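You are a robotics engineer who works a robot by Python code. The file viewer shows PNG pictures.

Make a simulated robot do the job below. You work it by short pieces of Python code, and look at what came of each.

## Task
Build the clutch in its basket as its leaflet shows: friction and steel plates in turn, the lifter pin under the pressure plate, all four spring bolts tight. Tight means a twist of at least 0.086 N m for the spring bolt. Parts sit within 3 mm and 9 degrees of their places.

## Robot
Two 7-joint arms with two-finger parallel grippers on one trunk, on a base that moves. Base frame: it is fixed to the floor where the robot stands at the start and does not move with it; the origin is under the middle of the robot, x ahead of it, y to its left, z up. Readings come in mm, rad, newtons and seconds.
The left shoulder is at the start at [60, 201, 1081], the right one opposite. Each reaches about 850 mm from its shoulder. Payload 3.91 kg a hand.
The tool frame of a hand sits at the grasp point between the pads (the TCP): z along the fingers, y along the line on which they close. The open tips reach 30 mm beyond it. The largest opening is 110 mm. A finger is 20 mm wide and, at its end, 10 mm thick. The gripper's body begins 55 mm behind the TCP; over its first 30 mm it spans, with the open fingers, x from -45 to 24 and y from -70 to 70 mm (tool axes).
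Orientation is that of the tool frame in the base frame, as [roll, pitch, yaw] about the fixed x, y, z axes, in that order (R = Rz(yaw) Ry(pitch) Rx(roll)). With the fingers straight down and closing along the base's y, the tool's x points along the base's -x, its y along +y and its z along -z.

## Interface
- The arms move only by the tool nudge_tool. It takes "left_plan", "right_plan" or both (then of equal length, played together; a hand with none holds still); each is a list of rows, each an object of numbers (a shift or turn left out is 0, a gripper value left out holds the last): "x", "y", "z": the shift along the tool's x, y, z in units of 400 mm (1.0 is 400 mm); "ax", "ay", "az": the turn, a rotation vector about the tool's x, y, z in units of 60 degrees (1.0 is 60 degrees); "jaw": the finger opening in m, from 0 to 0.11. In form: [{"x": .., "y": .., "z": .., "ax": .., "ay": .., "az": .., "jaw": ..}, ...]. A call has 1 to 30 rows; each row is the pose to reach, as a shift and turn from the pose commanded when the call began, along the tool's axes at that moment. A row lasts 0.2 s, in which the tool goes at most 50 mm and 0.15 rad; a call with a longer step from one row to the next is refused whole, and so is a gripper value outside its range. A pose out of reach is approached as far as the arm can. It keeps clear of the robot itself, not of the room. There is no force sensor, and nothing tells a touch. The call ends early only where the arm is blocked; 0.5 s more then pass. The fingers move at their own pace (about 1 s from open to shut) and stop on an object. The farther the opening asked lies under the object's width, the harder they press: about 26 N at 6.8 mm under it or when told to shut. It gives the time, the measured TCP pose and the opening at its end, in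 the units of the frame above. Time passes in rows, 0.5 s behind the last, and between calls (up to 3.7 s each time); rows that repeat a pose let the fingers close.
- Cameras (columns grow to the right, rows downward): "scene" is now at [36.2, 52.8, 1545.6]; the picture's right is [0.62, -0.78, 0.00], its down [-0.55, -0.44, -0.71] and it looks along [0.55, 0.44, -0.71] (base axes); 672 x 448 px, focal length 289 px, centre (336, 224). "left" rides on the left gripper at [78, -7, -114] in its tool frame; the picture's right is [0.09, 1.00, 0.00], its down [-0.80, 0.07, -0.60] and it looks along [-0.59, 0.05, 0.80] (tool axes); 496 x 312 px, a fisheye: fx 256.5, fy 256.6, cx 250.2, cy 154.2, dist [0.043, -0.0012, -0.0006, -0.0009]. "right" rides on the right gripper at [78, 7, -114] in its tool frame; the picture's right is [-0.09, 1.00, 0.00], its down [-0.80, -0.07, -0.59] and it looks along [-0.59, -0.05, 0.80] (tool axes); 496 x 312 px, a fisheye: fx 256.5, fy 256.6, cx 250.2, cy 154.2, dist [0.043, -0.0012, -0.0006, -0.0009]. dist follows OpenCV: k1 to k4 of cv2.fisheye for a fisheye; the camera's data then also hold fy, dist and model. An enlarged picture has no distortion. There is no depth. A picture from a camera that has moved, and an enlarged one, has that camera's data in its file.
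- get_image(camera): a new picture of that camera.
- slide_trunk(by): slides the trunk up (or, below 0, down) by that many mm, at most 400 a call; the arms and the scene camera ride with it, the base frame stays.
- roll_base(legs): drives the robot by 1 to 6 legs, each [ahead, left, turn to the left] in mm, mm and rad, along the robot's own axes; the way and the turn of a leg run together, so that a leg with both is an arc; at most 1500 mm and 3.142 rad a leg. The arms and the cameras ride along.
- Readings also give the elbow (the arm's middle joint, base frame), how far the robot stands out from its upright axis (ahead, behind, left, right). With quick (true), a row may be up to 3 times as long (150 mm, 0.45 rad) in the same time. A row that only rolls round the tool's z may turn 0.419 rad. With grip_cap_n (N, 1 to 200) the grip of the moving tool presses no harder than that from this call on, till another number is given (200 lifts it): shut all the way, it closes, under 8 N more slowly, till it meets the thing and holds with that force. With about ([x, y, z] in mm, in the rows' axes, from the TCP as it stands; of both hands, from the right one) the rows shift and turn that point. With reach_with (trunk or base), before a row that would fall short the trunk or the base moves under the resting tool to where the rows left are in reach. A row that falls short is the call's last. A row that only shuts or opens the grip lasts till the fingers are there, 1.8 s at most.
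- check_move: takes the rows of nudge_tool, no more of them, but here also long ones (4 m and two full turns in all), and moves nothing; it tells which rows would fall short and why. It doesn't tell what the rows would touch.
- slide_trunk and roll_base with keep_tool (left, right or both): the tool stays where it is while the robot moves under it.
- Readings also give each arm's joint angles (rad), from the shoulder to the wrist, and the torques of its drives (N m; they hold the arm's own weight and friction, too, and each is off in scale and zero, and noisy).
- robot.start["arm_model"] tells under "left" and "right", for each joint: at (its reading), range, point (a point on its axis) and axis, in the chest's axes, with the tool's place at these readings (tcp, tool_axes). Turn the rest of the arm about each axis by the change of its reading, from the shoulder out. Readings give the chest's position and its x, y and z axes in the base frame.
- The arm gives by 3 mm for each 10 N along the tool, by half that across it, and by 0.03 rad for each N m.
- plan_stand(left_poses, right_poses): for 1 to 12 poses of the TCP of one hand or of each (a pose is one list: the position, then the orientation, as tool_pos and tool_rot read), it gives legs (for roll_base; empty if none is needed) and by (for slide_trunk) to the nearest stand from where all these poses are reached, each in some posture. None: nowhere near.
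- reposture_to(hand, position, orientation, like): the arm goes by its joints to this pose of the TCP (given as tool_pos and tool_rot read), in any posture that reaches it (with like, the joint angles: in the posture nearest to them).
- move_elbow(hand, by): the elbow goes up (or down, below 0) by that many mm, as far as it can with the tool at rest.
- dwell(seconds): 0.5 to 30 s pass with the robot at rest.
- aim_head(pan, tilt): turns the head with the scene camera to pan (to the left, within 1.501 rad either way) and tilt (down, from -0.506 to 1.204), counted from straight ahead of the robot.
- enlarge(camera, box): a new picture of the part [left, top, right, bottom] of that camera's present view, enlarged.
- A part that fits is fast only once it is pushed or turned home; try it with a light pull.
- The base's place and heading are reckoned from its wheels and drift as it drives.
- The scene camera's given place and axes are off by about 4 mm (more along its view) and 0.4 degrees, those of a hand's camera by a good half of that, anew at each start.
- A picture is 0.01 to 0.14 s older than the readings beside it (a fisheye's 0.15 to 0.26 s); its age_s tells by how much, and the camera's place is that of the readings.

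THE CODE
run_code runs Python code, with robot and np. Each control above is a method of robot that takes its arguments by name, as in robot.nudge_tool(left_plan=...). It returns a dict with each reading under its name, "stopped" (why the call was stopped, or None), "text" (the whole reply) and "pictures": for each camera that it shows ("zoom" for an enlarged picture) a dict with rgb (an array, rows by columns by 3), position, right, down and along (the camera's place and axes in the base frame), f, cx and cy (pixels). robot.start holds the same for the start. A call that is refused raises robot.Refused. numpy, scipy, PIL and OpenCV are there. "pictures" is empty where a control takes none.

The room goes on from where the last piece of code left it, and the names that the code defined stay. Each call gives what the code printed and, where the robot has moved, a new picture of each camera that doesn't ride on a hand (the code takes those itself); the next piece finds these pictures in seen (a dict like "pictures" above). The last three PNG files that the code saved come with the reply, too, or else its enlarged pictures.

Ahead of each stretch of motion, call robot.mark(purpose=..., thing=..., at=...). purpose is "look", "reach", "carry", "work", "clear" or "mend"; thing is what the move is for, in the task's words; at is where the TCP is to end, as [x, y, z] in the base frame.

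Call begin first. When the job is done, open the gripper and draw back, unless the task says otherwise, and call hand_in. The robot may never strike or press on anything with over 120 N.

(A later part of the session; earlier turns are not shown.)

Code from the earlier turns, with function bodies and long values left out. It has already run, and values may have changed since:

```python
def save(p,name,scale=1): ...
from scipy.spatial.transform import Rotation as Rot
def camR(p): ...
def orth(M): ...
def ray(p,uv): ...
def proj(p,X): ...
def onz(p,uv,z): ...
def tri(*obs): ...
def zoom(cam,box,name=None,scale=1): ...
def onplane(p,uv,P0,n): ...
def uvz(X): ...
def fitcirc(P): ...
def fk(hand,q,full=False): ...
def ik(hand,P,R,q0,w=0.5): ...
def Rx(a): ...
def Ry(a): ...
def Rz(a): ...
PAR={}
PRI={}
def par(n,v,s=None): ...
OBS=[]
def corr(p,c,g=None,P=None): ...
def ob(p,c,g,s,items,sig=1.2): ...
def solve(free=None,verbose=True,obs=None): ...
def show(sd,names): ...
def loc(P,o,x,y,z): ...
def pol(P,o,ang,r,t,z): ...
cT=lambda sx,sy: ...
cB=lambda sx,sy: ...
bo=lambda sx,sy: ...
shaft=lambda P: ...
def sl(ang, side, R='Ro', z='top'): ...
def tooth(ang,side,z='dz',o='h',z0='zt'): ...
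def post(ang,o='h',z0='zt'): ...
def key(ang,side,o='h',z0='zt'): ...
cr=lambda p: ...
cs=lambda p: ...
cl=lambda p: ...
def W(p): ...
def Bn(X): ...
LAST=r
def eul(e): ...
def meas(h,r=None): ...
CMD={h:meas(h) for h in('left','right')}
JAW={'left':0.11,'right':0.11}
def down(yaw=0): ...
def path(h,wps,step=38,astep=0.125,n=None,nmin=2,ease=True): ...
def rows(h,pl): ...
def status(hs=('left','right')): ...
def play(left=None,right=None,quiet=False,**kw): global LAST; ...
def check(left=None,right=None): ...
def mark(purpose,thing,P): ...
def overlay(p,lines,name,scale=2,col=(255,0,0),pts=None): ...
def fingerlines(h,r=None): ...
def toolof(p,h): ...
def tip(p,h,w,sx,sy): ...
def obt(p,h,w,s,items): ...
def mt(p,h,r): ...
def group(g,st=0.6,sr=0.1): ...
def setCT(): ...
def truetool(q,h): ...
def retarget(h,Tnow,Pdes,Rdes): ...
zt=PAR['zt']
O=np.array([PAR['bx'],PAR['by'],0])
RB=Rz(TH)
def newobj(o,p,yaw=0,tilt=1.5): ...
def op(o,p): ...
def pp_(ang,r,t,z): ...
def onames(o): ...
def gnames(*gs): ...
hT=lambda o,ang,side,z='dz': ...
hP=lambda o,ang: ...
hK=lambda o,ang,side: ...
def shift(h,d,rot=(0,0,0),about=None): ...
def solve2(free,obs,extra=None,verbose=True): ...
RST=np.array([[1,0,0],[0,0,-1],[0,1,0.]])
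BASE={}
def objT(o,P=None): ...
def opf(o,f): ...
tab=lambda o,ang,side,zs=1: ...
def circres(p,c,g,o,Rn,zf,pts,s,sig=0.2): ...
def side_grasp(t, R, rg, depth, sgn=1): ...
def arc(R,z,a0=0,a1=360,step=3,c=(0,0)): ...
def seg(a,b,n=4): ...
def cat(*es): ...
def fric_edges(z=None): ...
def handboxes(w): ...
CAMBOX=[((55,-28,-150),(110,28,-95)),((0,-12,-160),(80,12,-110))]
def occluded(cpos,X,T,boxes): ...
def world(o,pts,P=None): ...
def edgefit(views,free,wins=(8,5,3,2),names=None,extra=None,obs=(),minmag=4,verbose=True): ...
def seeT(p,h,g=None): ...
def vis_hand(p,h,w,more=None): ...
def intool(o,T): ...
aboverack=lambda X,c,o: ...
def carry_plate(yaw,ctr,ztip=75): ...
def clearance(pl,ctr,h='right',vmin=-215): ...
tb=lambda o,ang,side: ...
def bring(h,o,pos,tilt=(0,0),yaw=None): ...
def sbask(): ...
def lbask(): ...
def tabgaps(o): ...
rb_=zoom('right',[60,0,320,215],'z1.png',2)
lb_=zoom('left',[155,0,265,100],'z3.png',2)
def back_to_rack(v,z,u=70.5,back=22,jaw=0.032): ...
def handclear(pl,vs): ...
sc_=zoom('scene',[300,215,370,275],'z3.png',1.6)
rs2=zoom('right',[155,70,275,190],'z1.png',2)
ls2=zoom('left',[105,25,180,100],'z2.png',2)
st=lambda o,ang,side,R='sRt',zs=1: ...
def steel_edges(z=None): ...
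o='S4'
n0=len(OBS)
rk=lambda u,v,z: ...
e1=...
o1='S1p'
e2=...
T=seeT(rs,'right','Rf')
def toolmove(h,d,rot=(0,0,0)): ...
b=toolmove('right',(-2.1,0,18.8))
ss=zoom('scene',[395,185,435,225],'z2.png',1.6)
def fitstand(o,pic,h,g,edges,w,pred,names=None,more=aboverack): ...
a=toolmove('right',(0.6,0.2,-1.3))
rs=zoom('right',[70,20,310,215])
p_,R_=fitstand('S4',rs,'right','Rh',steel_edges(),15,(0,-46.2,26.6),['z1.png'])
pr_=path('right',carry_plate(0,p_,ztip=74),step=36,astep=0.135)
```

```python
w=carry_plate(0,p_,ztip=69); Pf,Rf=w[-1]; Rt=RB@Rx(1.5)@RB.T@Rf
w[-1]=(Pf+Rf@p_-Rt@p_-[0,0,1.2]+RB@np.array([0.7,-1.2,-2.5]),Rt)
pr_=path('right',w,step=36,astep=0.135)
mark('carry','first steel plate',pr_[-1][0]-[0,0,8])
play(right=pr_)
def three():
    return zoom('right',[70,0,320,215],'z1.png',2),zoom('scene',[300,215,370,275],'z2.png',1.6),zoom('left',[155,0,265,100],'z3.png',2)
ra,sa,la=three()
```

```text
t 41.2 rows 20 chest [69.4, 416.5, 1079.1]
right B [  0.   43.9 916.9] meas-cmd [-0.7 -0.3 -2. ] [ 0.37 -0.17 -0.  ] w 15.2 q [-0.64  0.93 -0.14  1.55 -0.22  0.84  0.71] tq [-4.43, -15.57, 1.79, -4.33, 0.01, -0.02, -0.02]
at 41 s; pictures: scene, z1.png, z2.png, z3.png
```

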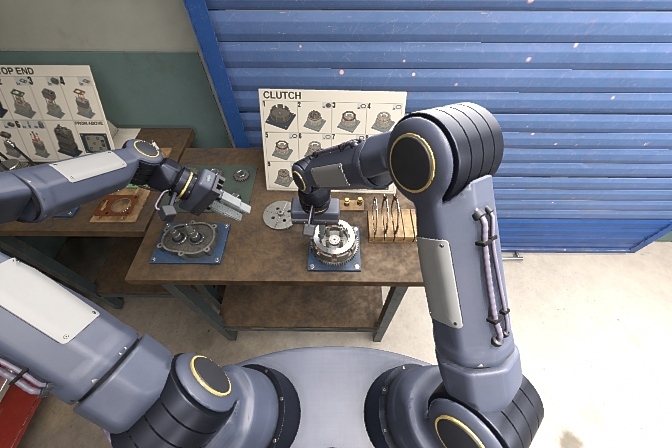

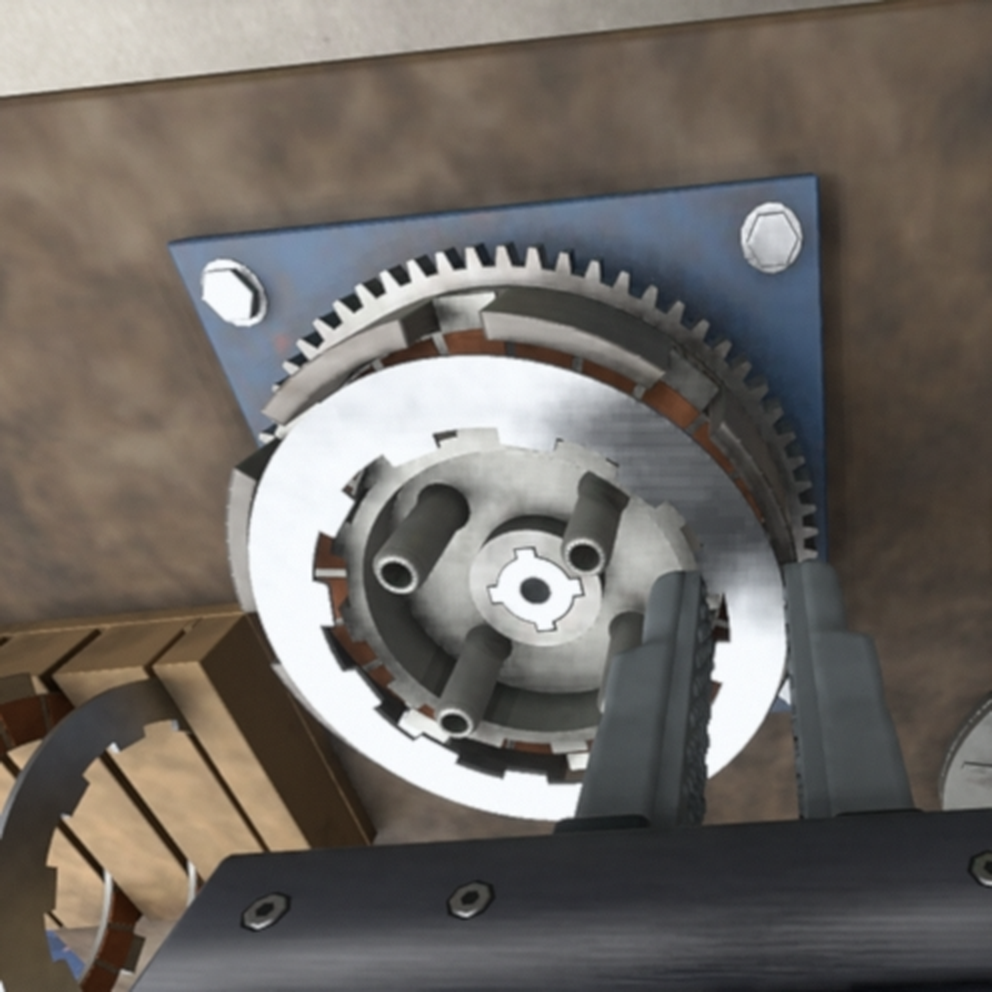

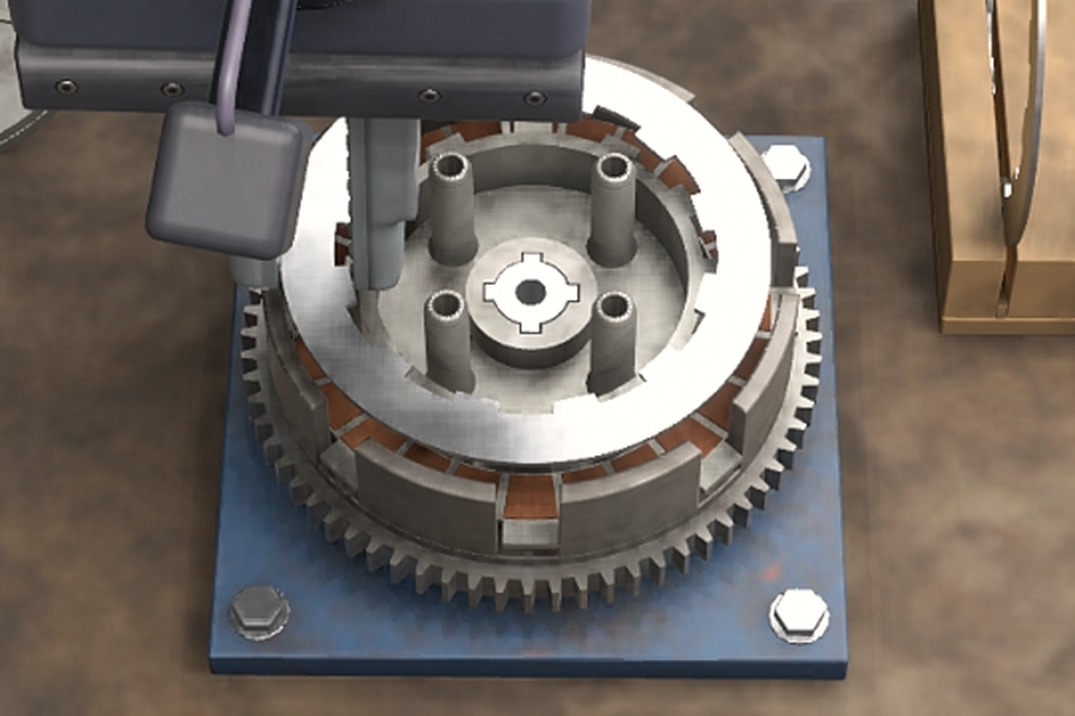

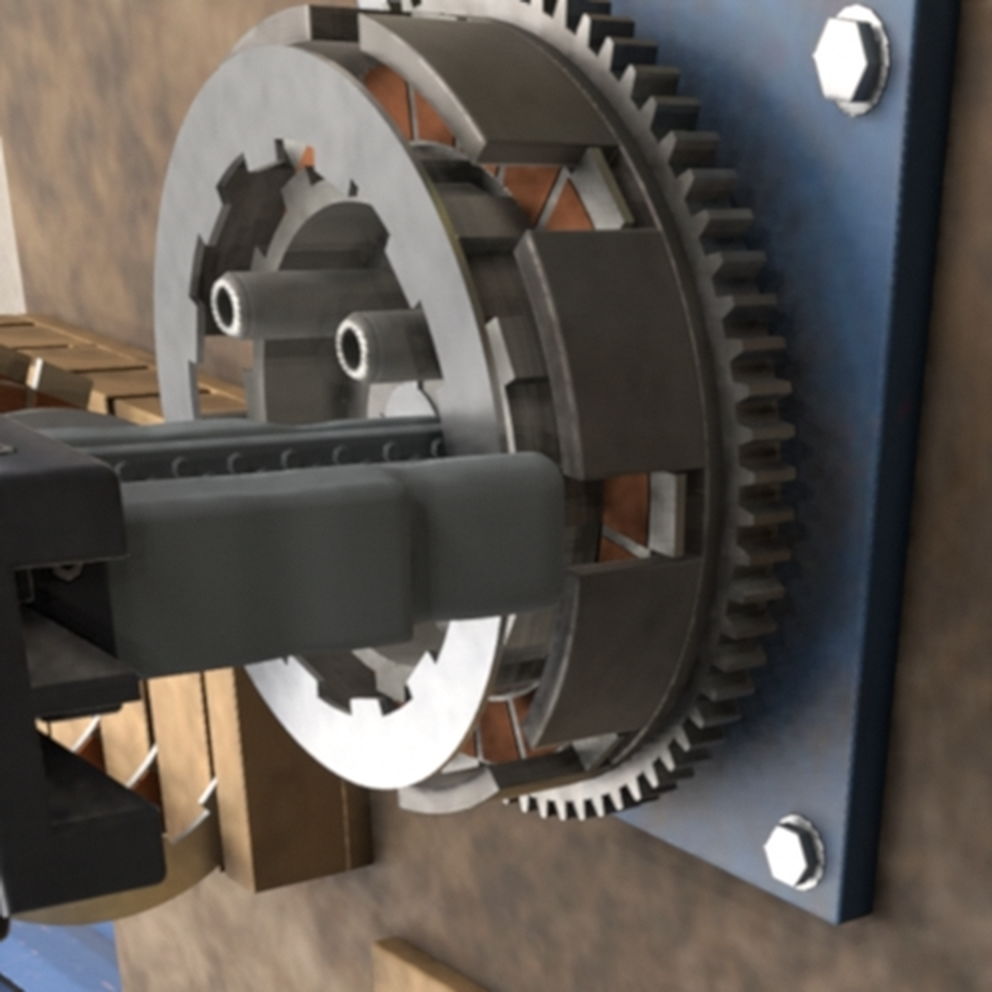

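```python
def static_edges(posts=True,centre=True):
    Ro,Ri,sw,top,bw,bh=[PAR[n] for n in('Ro','Ri','sw','top','bw','bh')]; es=[]
    for k in range(8):
        a=45*k
        es+=[arc(Ro,top,a+9,a+36,4.5),arc(Ri,top,a+9,a+36,4.5)]
        for s in(1,-1): es.append(seg(pp_(a,np.sqrt(Ri**2-sw**2),s*sw,top),pp_(a,np.sqrt(Ro**2-sw**2),s*sw,top),3))
    for k in range(4): es.append(seg(pp_(90*k,bw,-bw*1.55,bh),pp_(90*k,bw,bw*1.55,bh),16))
    hz=PAR['HB_z']; c=np.array([PAR['HB_x'],PAR['HB_y']])
    if posts:
        for k in range(4): es.append(arc(3.15,hz+PAR['pz'],step=30,c=c+np.array(pp_(45+90*k+PAR['HB_a'],PAR['pr'],0,0))[:2]))
    if centre: es+=[arc(3.45,PAR['sz'],step=24),arc(15.15,hz+PAR['kz'],step=12,c=c)]
    return cat(*es)
def ring_occ(o,r0,r1):
    def f(X,c):
        t,R=objT(o); cl_=R.T@(c-t); Xl=(X-t)@R; s=(0-cl_[2])/(Xl[:,2]-cl_[2]); Q=cl_+(Xl-cl_)*s[:,None]; r=np.hypot(Q[:,0],Q[:,1])
        return (s>0)&(s<0.999)&(r>r0)&(r<r1)
    return f
def cyl_occ(X,c,R,z0,z1,ctr=(0,0)):
    Xb=(X-O)@RB-[ctr[0],ctr[1],0]; cb=Bn(c)-[ctr[0],ctr[1],0]; occ=np.zeros(len(X),bool)
    for z in np.linspace(z0,z1,8):
        s=(zt+z-cb[2])/(Xb[:,2]-cb[2]); Q=cb+(Xb-cb)*s[:,None]; occ|=(s>0)&(s<0.995)&(np.hypot(Q[:,0],Q[:,1])<R)
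    return occ
def mkvis(pic,cam,holder,Th,w,o=None,rr=None,ownT=None,ownw=30,postz=(40,71)):
    """holder: hand that holds; Th its pose in the world as corrected"""
    def f(X,c,ob_):
        ok=~occluded(c,X,Th(),handboxes(w)+(CAMBOX if cam!=holder else []))
        if cam in('left','right') and cam!=holder: ok&=~occluded(c,X,ownT(),handboxes(ownw))
        if ob_ is None:
            if o: ok&=~ring_occ(o,*rr)(X,c)
            low=X[:,2]<zt+12; ok&=~(low&(cyl_occ(X,c,68,20,32)|cyl_occ(X,c,61,32,60)))
        if postz:
            for k in range(4): ok&=~cyl_occ(X,c,5.6,*postz,pp_(45+90*k,PAR['pr'],0,0))
        return ok
    return f
def setgroup(g,src=None,st=1.5,sr=0.12):
    group(g,st,sr)
    if src:
        for n,m in zip(gnames(g),gnames(src)): PAR[n]=PAR[m]
def setheld(o,T,p,R):
    t=Bn(T[0]+T[1]@p); M=RB.T@T[1]@R; a=np.degrees(np.arctan2(M[1,0],M[0,0])); rv=np.degrees(Rot.from_matrix(M@Rz(-a)).as_rotvec())
    newobj(o,(t[0],t[1],t[2]-zt),a,3); PAR[o+'_rx'],PAR[o+'_ry']=rv[:2]; PRI[o+'_rx']=(rv[0],3); PRI[o+'_ry']=(rv[1],3)
def alignpt(pic,cam,g,items,s):
    n=len(OBS); ob(pic,cam,g,s,items,sig=2); ob_=OBS[n:]; del OBS[n:]
    solve2(gnames(g),ob_,verbose=False); return ob_
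o='B1'
setgroup('Ri_'); setgroup('Si_'); setgroup('Li_','Ld')
ob1=alignpt(ra,'right','Ri_',[(cT(-1,-1),(168,245)),(cT(-1,1),(815,176)),(shaft,(535,591)),(hP('HB',225),(397,574)),(hP('HB',135),(583,555)),(hP('HB',315),(455,719))],2)
ob2=alignpt(sa,'scene','Si_',[(cT(-1,1),(211,657)),(cT(-1,-1),(848,662)),(cT(1,-1),(825,137)),(shaft,(531,291)),(hP('HB',225),(614,305)),(hP('HB',135),(445,303)),(hP('HB',315),(613,165)),(hP('HB',45),(449,164))],1.6)
ob3=alignpt(la,'left','Li_',lbask()[:11]+[(hP('HB',225),(226,302)),(hP('HB',135),(352,346))],2)
setheld(o,seeT(ra,'right','Ri_'),p_,R_)
def fit3(o,edges,rr,w,ra,sa,la,gs,holder='right',obs=(),wins=(8,5,3,2),names=('z1.png','z2.png','z3.png'),stat=None,postz=(40,71)):
    other='left' if holder=='right' else 'right'; stat=static_edges() if stat is None else stat
    Th=lambda:seeT(ra,holder,gs[0])
    views=[(ra,holder,gs[0],[(None,stat),(o,edges)],mkvis(ra,holder,holder,Th,w,o,rr,postz=postz))]
    if sa is not None: views.append((sa,'scene',gs[1],[(None,stat),(o,edges)],mkvis(sa,'scene',holder,Th,w,o,rr,postz=postz)))
    if la is not None: views.append((la,other,gs[2],[(None,stat),(o,edges)],mkvis(la,other,holder,Th,w,o,rr,lambda:seeT(la,other,gs[2]),LAST[other+'_grip_width'],postz=postz)))
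    edgefit(views,onames(o)+gnames(*[v[2] for v in views]),wins=wins,names=names,obs=obs)
    T=Th(); p_,R_=intool(o,T); print('in tool',p_,np.degrees(Rot.from_matrix(R_@np.diag([-1,1,-1])).as_rotvec()),'tool',Bn(T[0]),'tip z',((T[0]+T[1]@[0,0,30])[2]-zt).round(2)); return p_,R_
p1,R1_=fit3(o,steel_edges(),(38.5,55),15,ra,sa,la,('Ri_','Si_','Li_'),obs=ob1+ob2+ob3)
```

```text
Ri_/None n=176 med=0.51px; Ri_/B1 n=186 med=0.26px; Si_/None n=198 med=0.30px; Si_/B1 n=125 med=0.25px; Li_/None n=121 med=0.70px; Li_/B1 n=176 med=0.24px
B1_x=-0.56±0.04, B1_y=1.28±0.05, B1_z=67.19±0.06, B1_rx=2.48±0.07, B1_ry=-0.16±0.06, B1_a=0.55±0.07
in tool [  0.096 -46.179  27.421] [-0.361  0.023 -0.517] tool [ -0.576  46.42  918.701] tip z 66.32
at 41 s; pictures: z1.png, z2.png, z3.png
```

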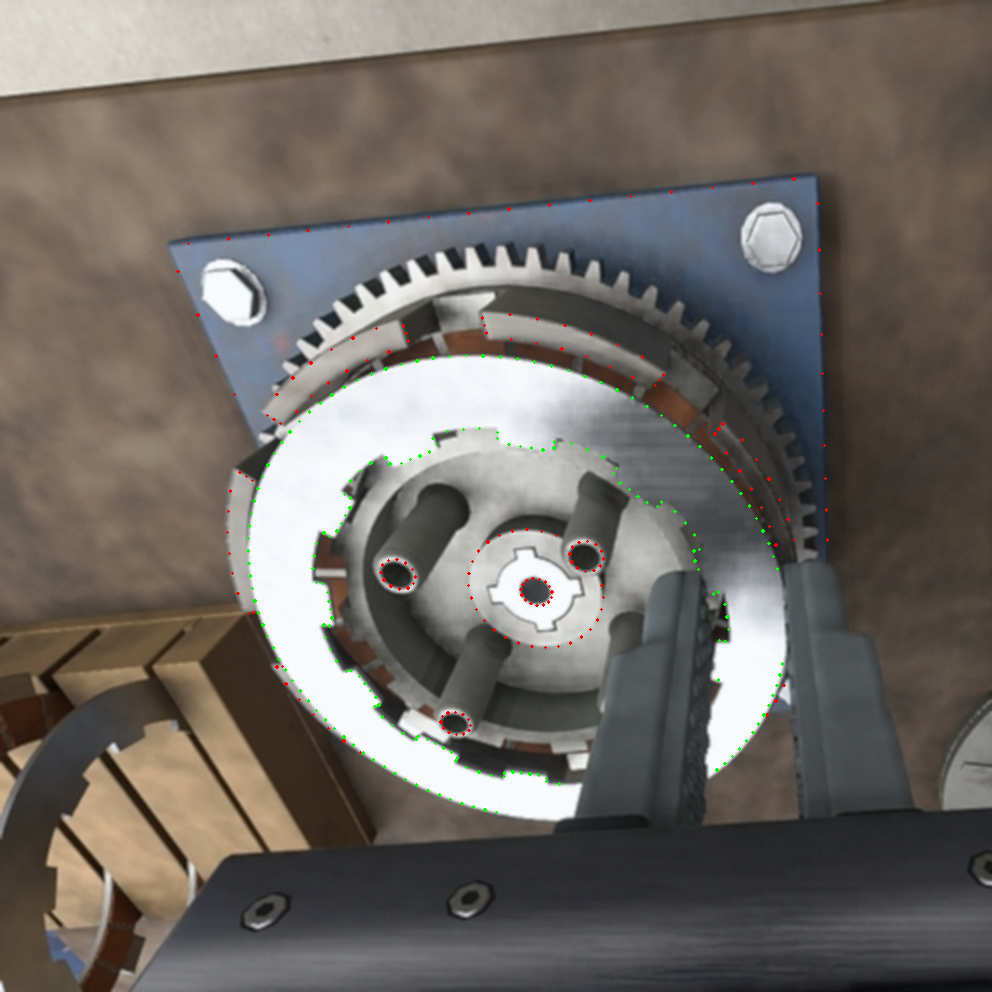

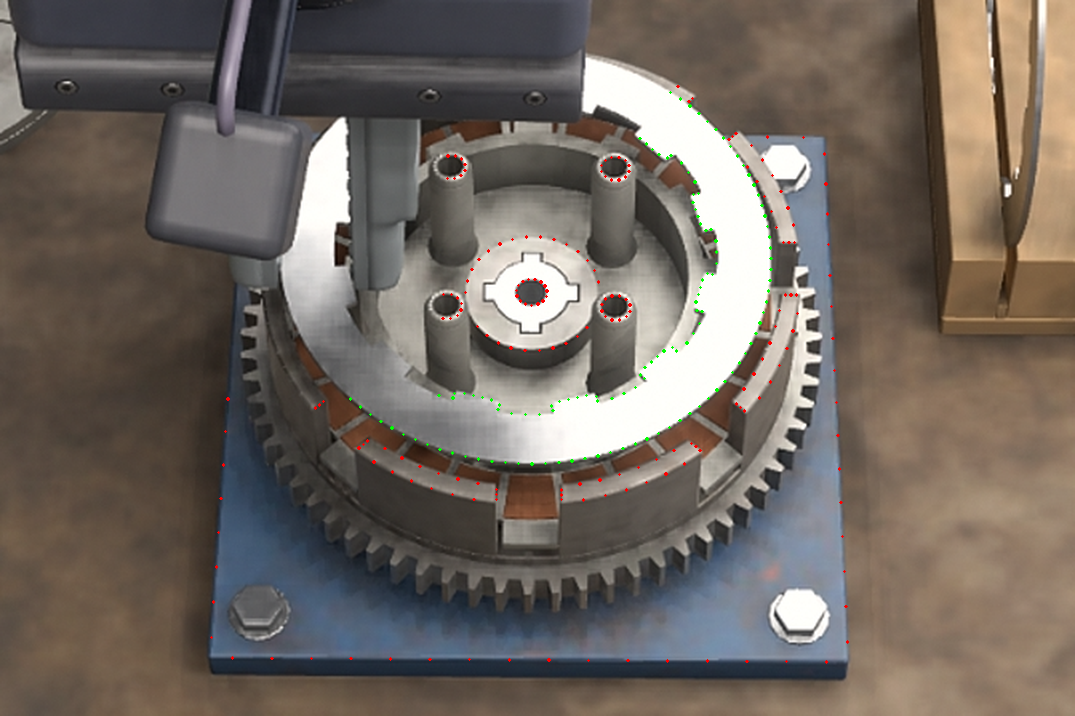

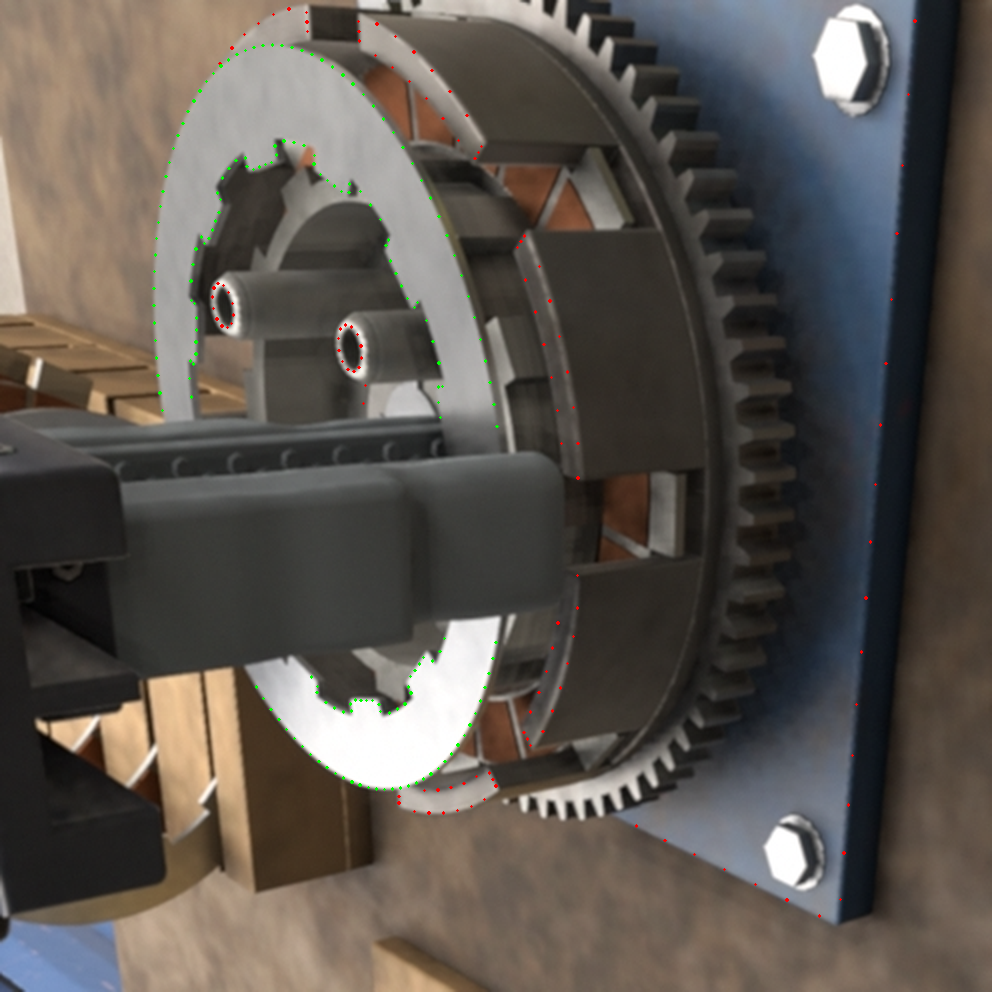

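```python
def hub_edges(root=38.9):
    tr,tw,dz=PAR['tr'],PAR['tw'],PAR['dz']; es=[arc(35.4,dz,step=6),arc(15.15,PAR['kz'],step=12)]
    for k in range(12):
        a=30*k; es+=[seg(pp_(a,tr,-tw,dz),pp_(a,tr,tw,dz)),arc(root,dz,a+8,a+22,3.5)]+[seg(pp_(a,root,s*tw,dz),pp_(a,tr,s*tw,dz),2) for s in(1,-1)]
    for k in range(4): es.append(arc(3.15,PAR['pz'],step=30,c=np.array(pp_(45+90*k,PAR['pr'],0,0))[:2]))
    return cat(*es)
stat0=static_edges(False,False); stat0=cat(stat0,arc(3.45,PAR['sz'],step=24))
setgroup('Sj')
alignpt(sc_,'scene','Sj',[(cT(-1,1),(205,659)),(cT(-1,-1),(843,664)),(cT(1,-1),(820,139)),(cT(1,1),(243,136)),(shaft,(526,293))],1.6)
Th=lambda:seeT(rb_,'right','Re')
views=[(sc_,'scene','Sj',[(None,stat0),('HB',hub_edges())],mkvis(sc_,'scene','right',lambda:(np.array([0,0,3000.]),np.eye(3)),16)),
       (rb_,'right','Re',[(None,stat0),('HB',hub_edges())],mkvis(rb_,'right','right',Th,16.7)),
       (lb_,'left','Le',[(None,stat0),('HB',hub_edges())],mkvis(lb_,'left','right',Th,16.7,ownT=lambda:seeT(lb_,'left','Le')))]
edgefit(views,onames('HB')+gnames('Sj','Re','Le'),wins=(3,2,2),names=['z1.png','z2.png','z3.png']);
```

```text
Sj/None n=211 med=0.26px; Sj/HB n=269 med=0.49px; Re/None n=159 med=0.26px; Re/HB n=197 med=0.48px; Le/None n=119 med=0.50px; Le/HB n=151 med=0.50px
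HB_x=0.36±0.06, HB_y=0.09±0.05, HB_z=35.78±0.07, HB_rx=-0.09±0.09, HB_ry=0.23±0.07, HB_a=-0.04±0.06
at 41 s; pictures: z1.png, z2.png, z3.png
```

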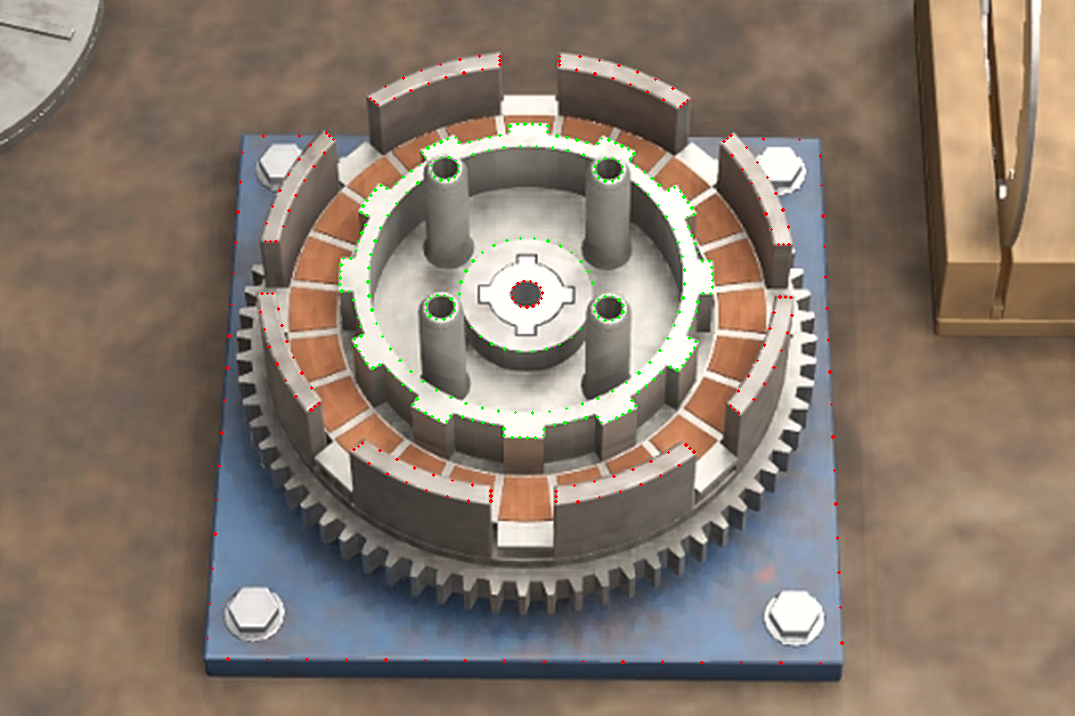

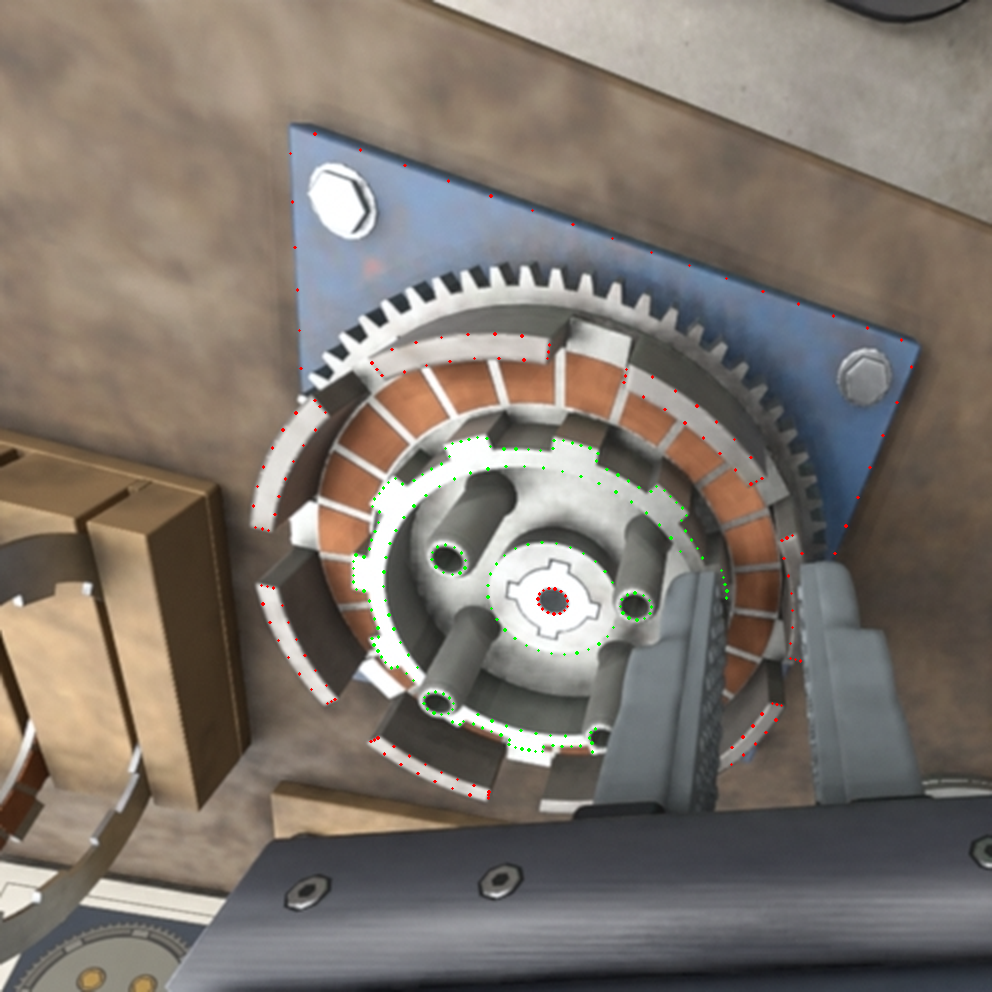

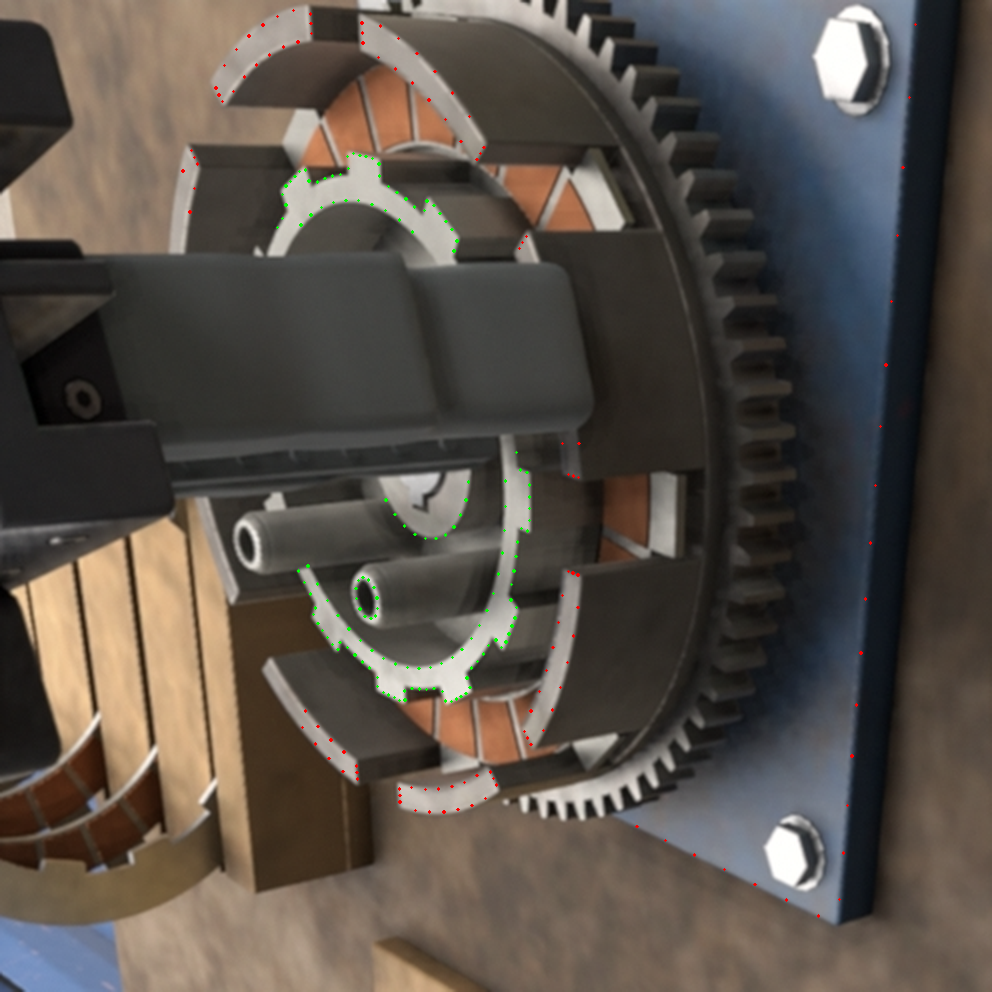

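```python
b=bring('right','B1',(0.3,-0.1,62.0),(4.5,0),0.0); print(Bn(b[0])-Bn(CMD['right'][0]))
play(right=[(*b,JAW['right'])])
ra,sa,la=zoom('right',[70,0,320,215]),zoom('scene',[300,215,370,275]),zoom('left',[155,0,265,100])
CNT=[0]
def refit(o,edges,rr,w,ra,sa,la,prev,pR,holder='right',**kw):
    CNT[0]+=1; gs=tuple(f'{k}{CNT[0]}x' for k in'RSL')
    for g,s in zip(gs,prev): setgroup(g,s)
    stat=kw.get('stat'); stat=static_edges() if stat is None else stat
    setheld(o,seeT(ra,holder,gs[0]),*pR)
    # first lock the holder's camera on the basket alone
    edgefit([(ra,holder,gs[0],[(None,stat)],mkvis(ra,holder,holder,lambda:seeT(ra,holder,gs[0]),w,o,rr,postz=kw.get('postz',(40,71))))],gnames(gs[0])[:3],wins=(10,7,4),verbose=False)
    setheld(o,seeT(ra,holder,gs[0]),*pR)
    out=fit3(o,edges,rr,w,ra,sa,la,gs,holder,wins=(5,3,2),**kw); return gs,out
gs,pR=refit('B2',steel_edges(),(38.5,55),15,ra,sa,la,('Ri_','Si_','Li_'),(p1,R1_))
```

```text
[ 1.359 -2.461 -3.703]
t 41.7 rows 1 chest [69.5, 416.3, 1079.1]
right B [  0.5  40.8 913.9] meas-cmd [-1.6 -0.9 -1.3] [ 0.29 -0.03 -0.27] w 15.2 q [-0.61  0.92 -0.13  1.56 -0.2   0.81  0.69] tq [-4.58, -16.01, 2.15, -4.24, 0.13, -0.11, -0.04]
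R1x/None n=191 med=0.47px; R1x/B2 n=186 med=0.24px; S1x/None n=185 med=0.28px; S1x/B2 n=126 med=0.25px; L1x/None n=136 med=0.64px; L1x/B2 n=160 med=0.23px
B2_x=-1.29±0.04, B2_y=-0.28±0.04, B2_z=63.80±0.06, B2_rx=3.87±0.06, B2_ry=0.64±0.06, B2_a=-0.12±0.06
in tool [  0.154 -45.943  27.123] [-0.643  0.105 -0.367] tool [ -0.481  44.059 915.857] tip z 63.51
at 42 s; pictures: scene, z1.png, z2.png, z3.png
```

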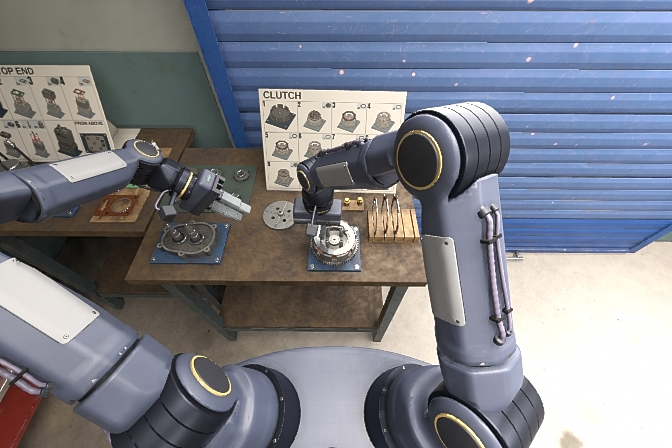

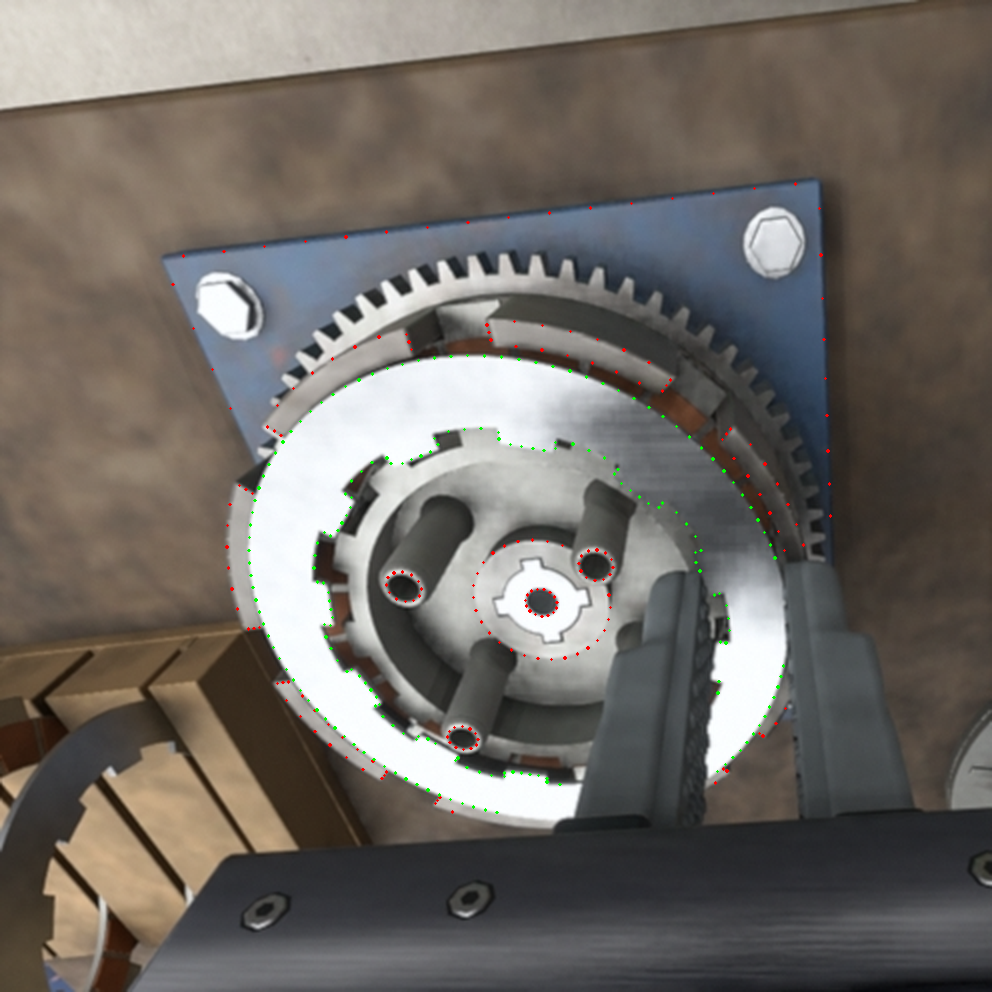

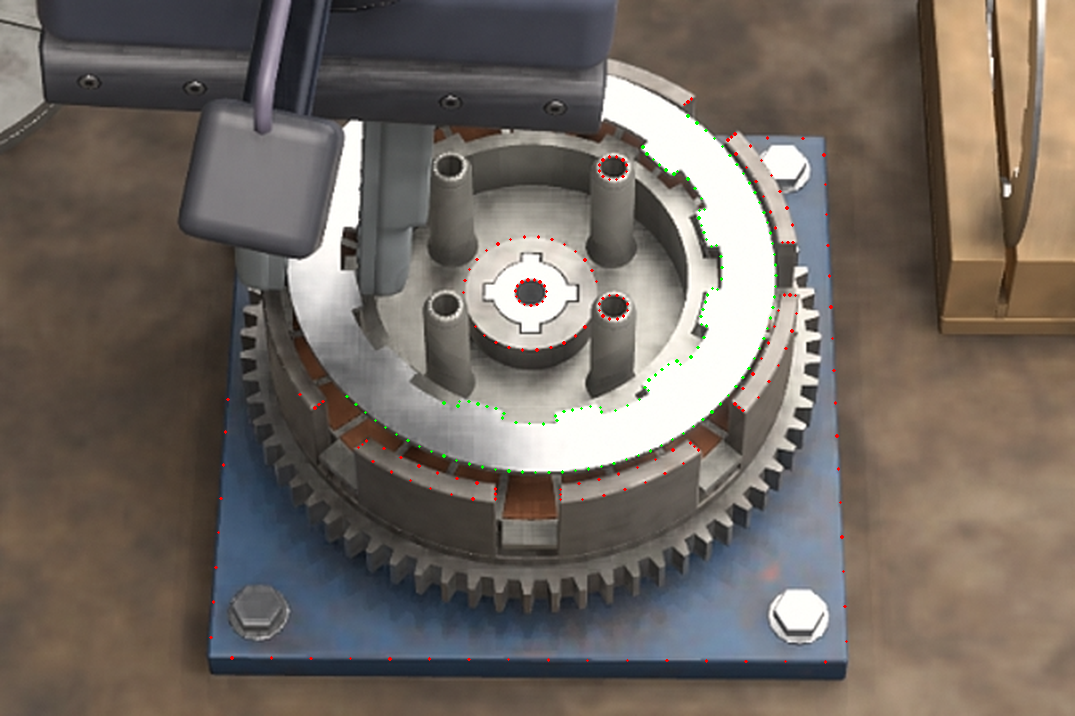

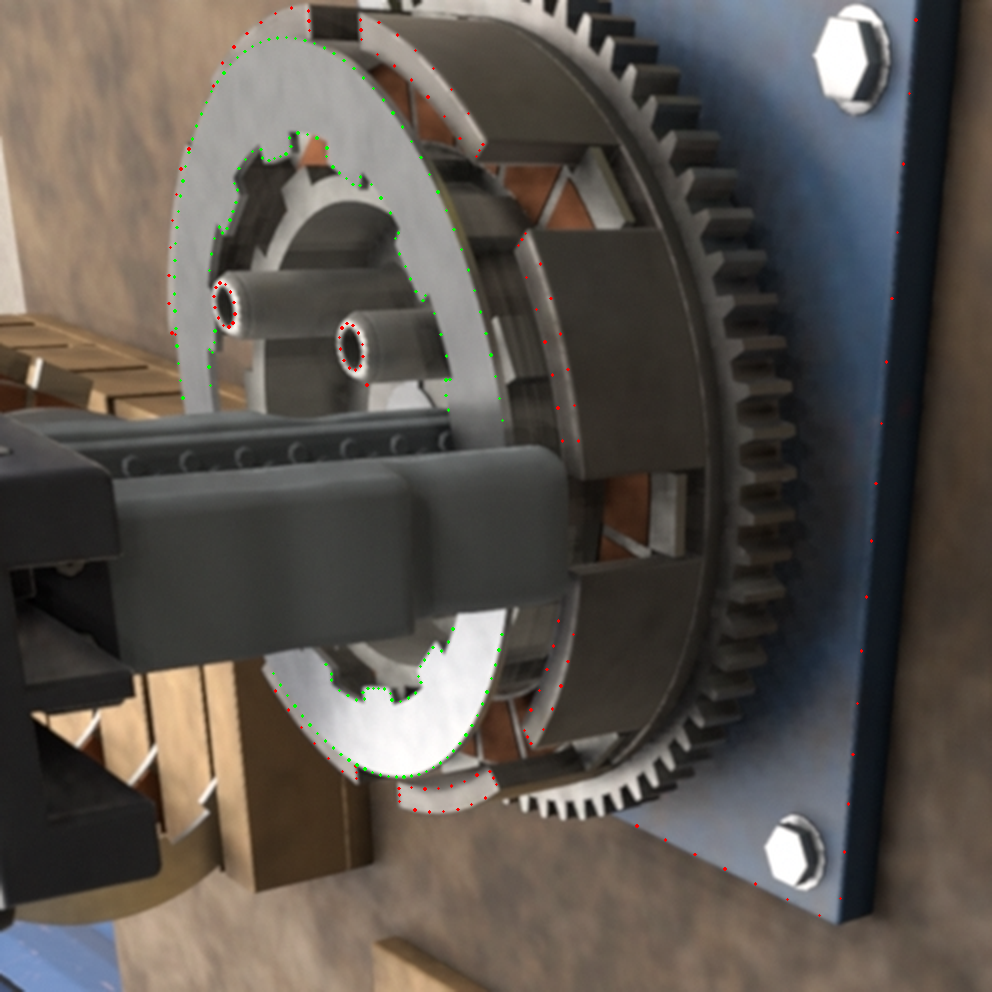

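```python
play(right=[(*shift('right',(1.55,0.2,0.0)),JAW['right'])])
def grab(): return zoom('right',[70,0,320,215]),zoom('scene',[300,215,370,275]),zoom('left',[155,0,265,100])
ra,sa,la=grab()
gs,pR=refit('B3',steel_edges(),(38.5,55),15,ra,sa,la,gs,pR,names=('z1.png',None,None))
```

```text
t 42.2 rows 1 chest [69.4, 416.4, 1079.1]
right B [  1.9  42.1 915. ] meas-cmd [-1.7  0.2 -0.2] [ 0.29 -0.03 -0.27] w 15.2 q [-0.6   0.92 -0.13  1.56 -0.2   0.82  0.69] tq [-4.53, -15.15, 2.01, -4.57, 0.07, 0.04, -0.03]
R2x/None n=202 med=0.49px; R2x/B3 n=186 med=0.23px; S2x/None n=181 med=0.48px; S2x/B3 n=129 med=0.42px; L2x/None n=143 med=0.68px; L2x/B3 n=164 med=0.24px
B3_x=-0.43±0.05, B3_y=-0.06±0.05, B3_z=63.36±0.07, B3_rx=4.22±0.06, B3_ry=0.54±0.06, B3_a=-0.30±0.07
in tool [  0.141 -45.926  27.006] [-0.5    0.132 -0.454] tool [  0.521  44.015 915.68 ] tip z 63.34
at 42 s; pictures: scene, z1.png
```

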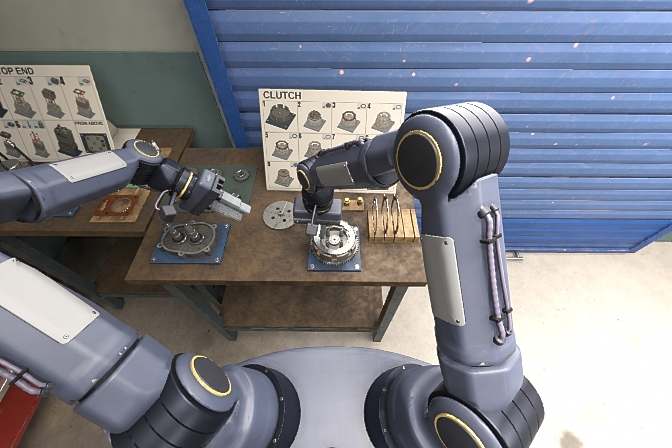

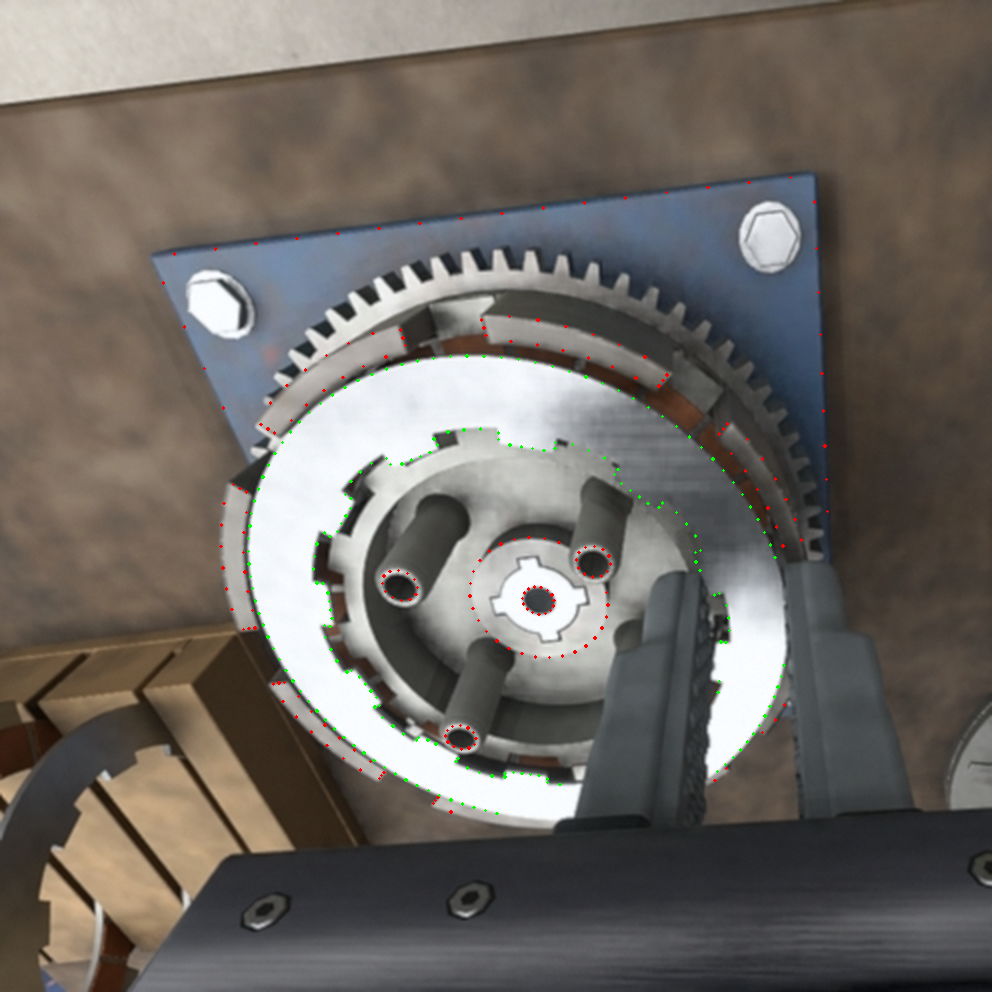

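```python
play(right=[(*shift('right',(0.9,0.0,-0.5)),JAW['right']),(*shift('right',(0.9,0.0,-3.6)),JAW['right'])])
ra,sa,la=grab()
gs,pR=refit('B4',steel_edges(),(38.5,55),15,ra,sa,la,gs,pR,names=('z1.png','z2.png',None))
```

```text
t 43.1 rows 2 chest [69.4, 416.4, 1079.1]
right B [  2.3  41.8 911.2] meas-cmd [-2.2 -0.2 -0.4] [ 0.29 -0.03 -0.27] w 15.2 q [-0.6   0.93 -0.13  1.55 -0.2   0.81  0.69] tq [-4.48, -15.55, 1.84, -4.66, 0.01, -0.12, -0.02]
R3x/None n=202 med=0.28px; R3x/B4 n=183 med=0.25px; S3x/None n=186 med=0.27px; S3x/B4 n=121 med=0.24px; L3x/None n=160 med=0.79px; L3x/B4 n=165 med=0.23px
B4_x=1.55±0.04, B4_y=0.84±0.04, B4_z=61.30±0.06, B4_rx=4.21±0.06, B4_ry=0.29±0.06, B4_a=-0.31±0.06
in tool [  0.265 -45.922  26.985] [-0.471  0.209 -0.415] tool [  2.452  44.897 913.625] tip z 61.29
at 43 s; pictures: scene, z1.png, z2.png
```

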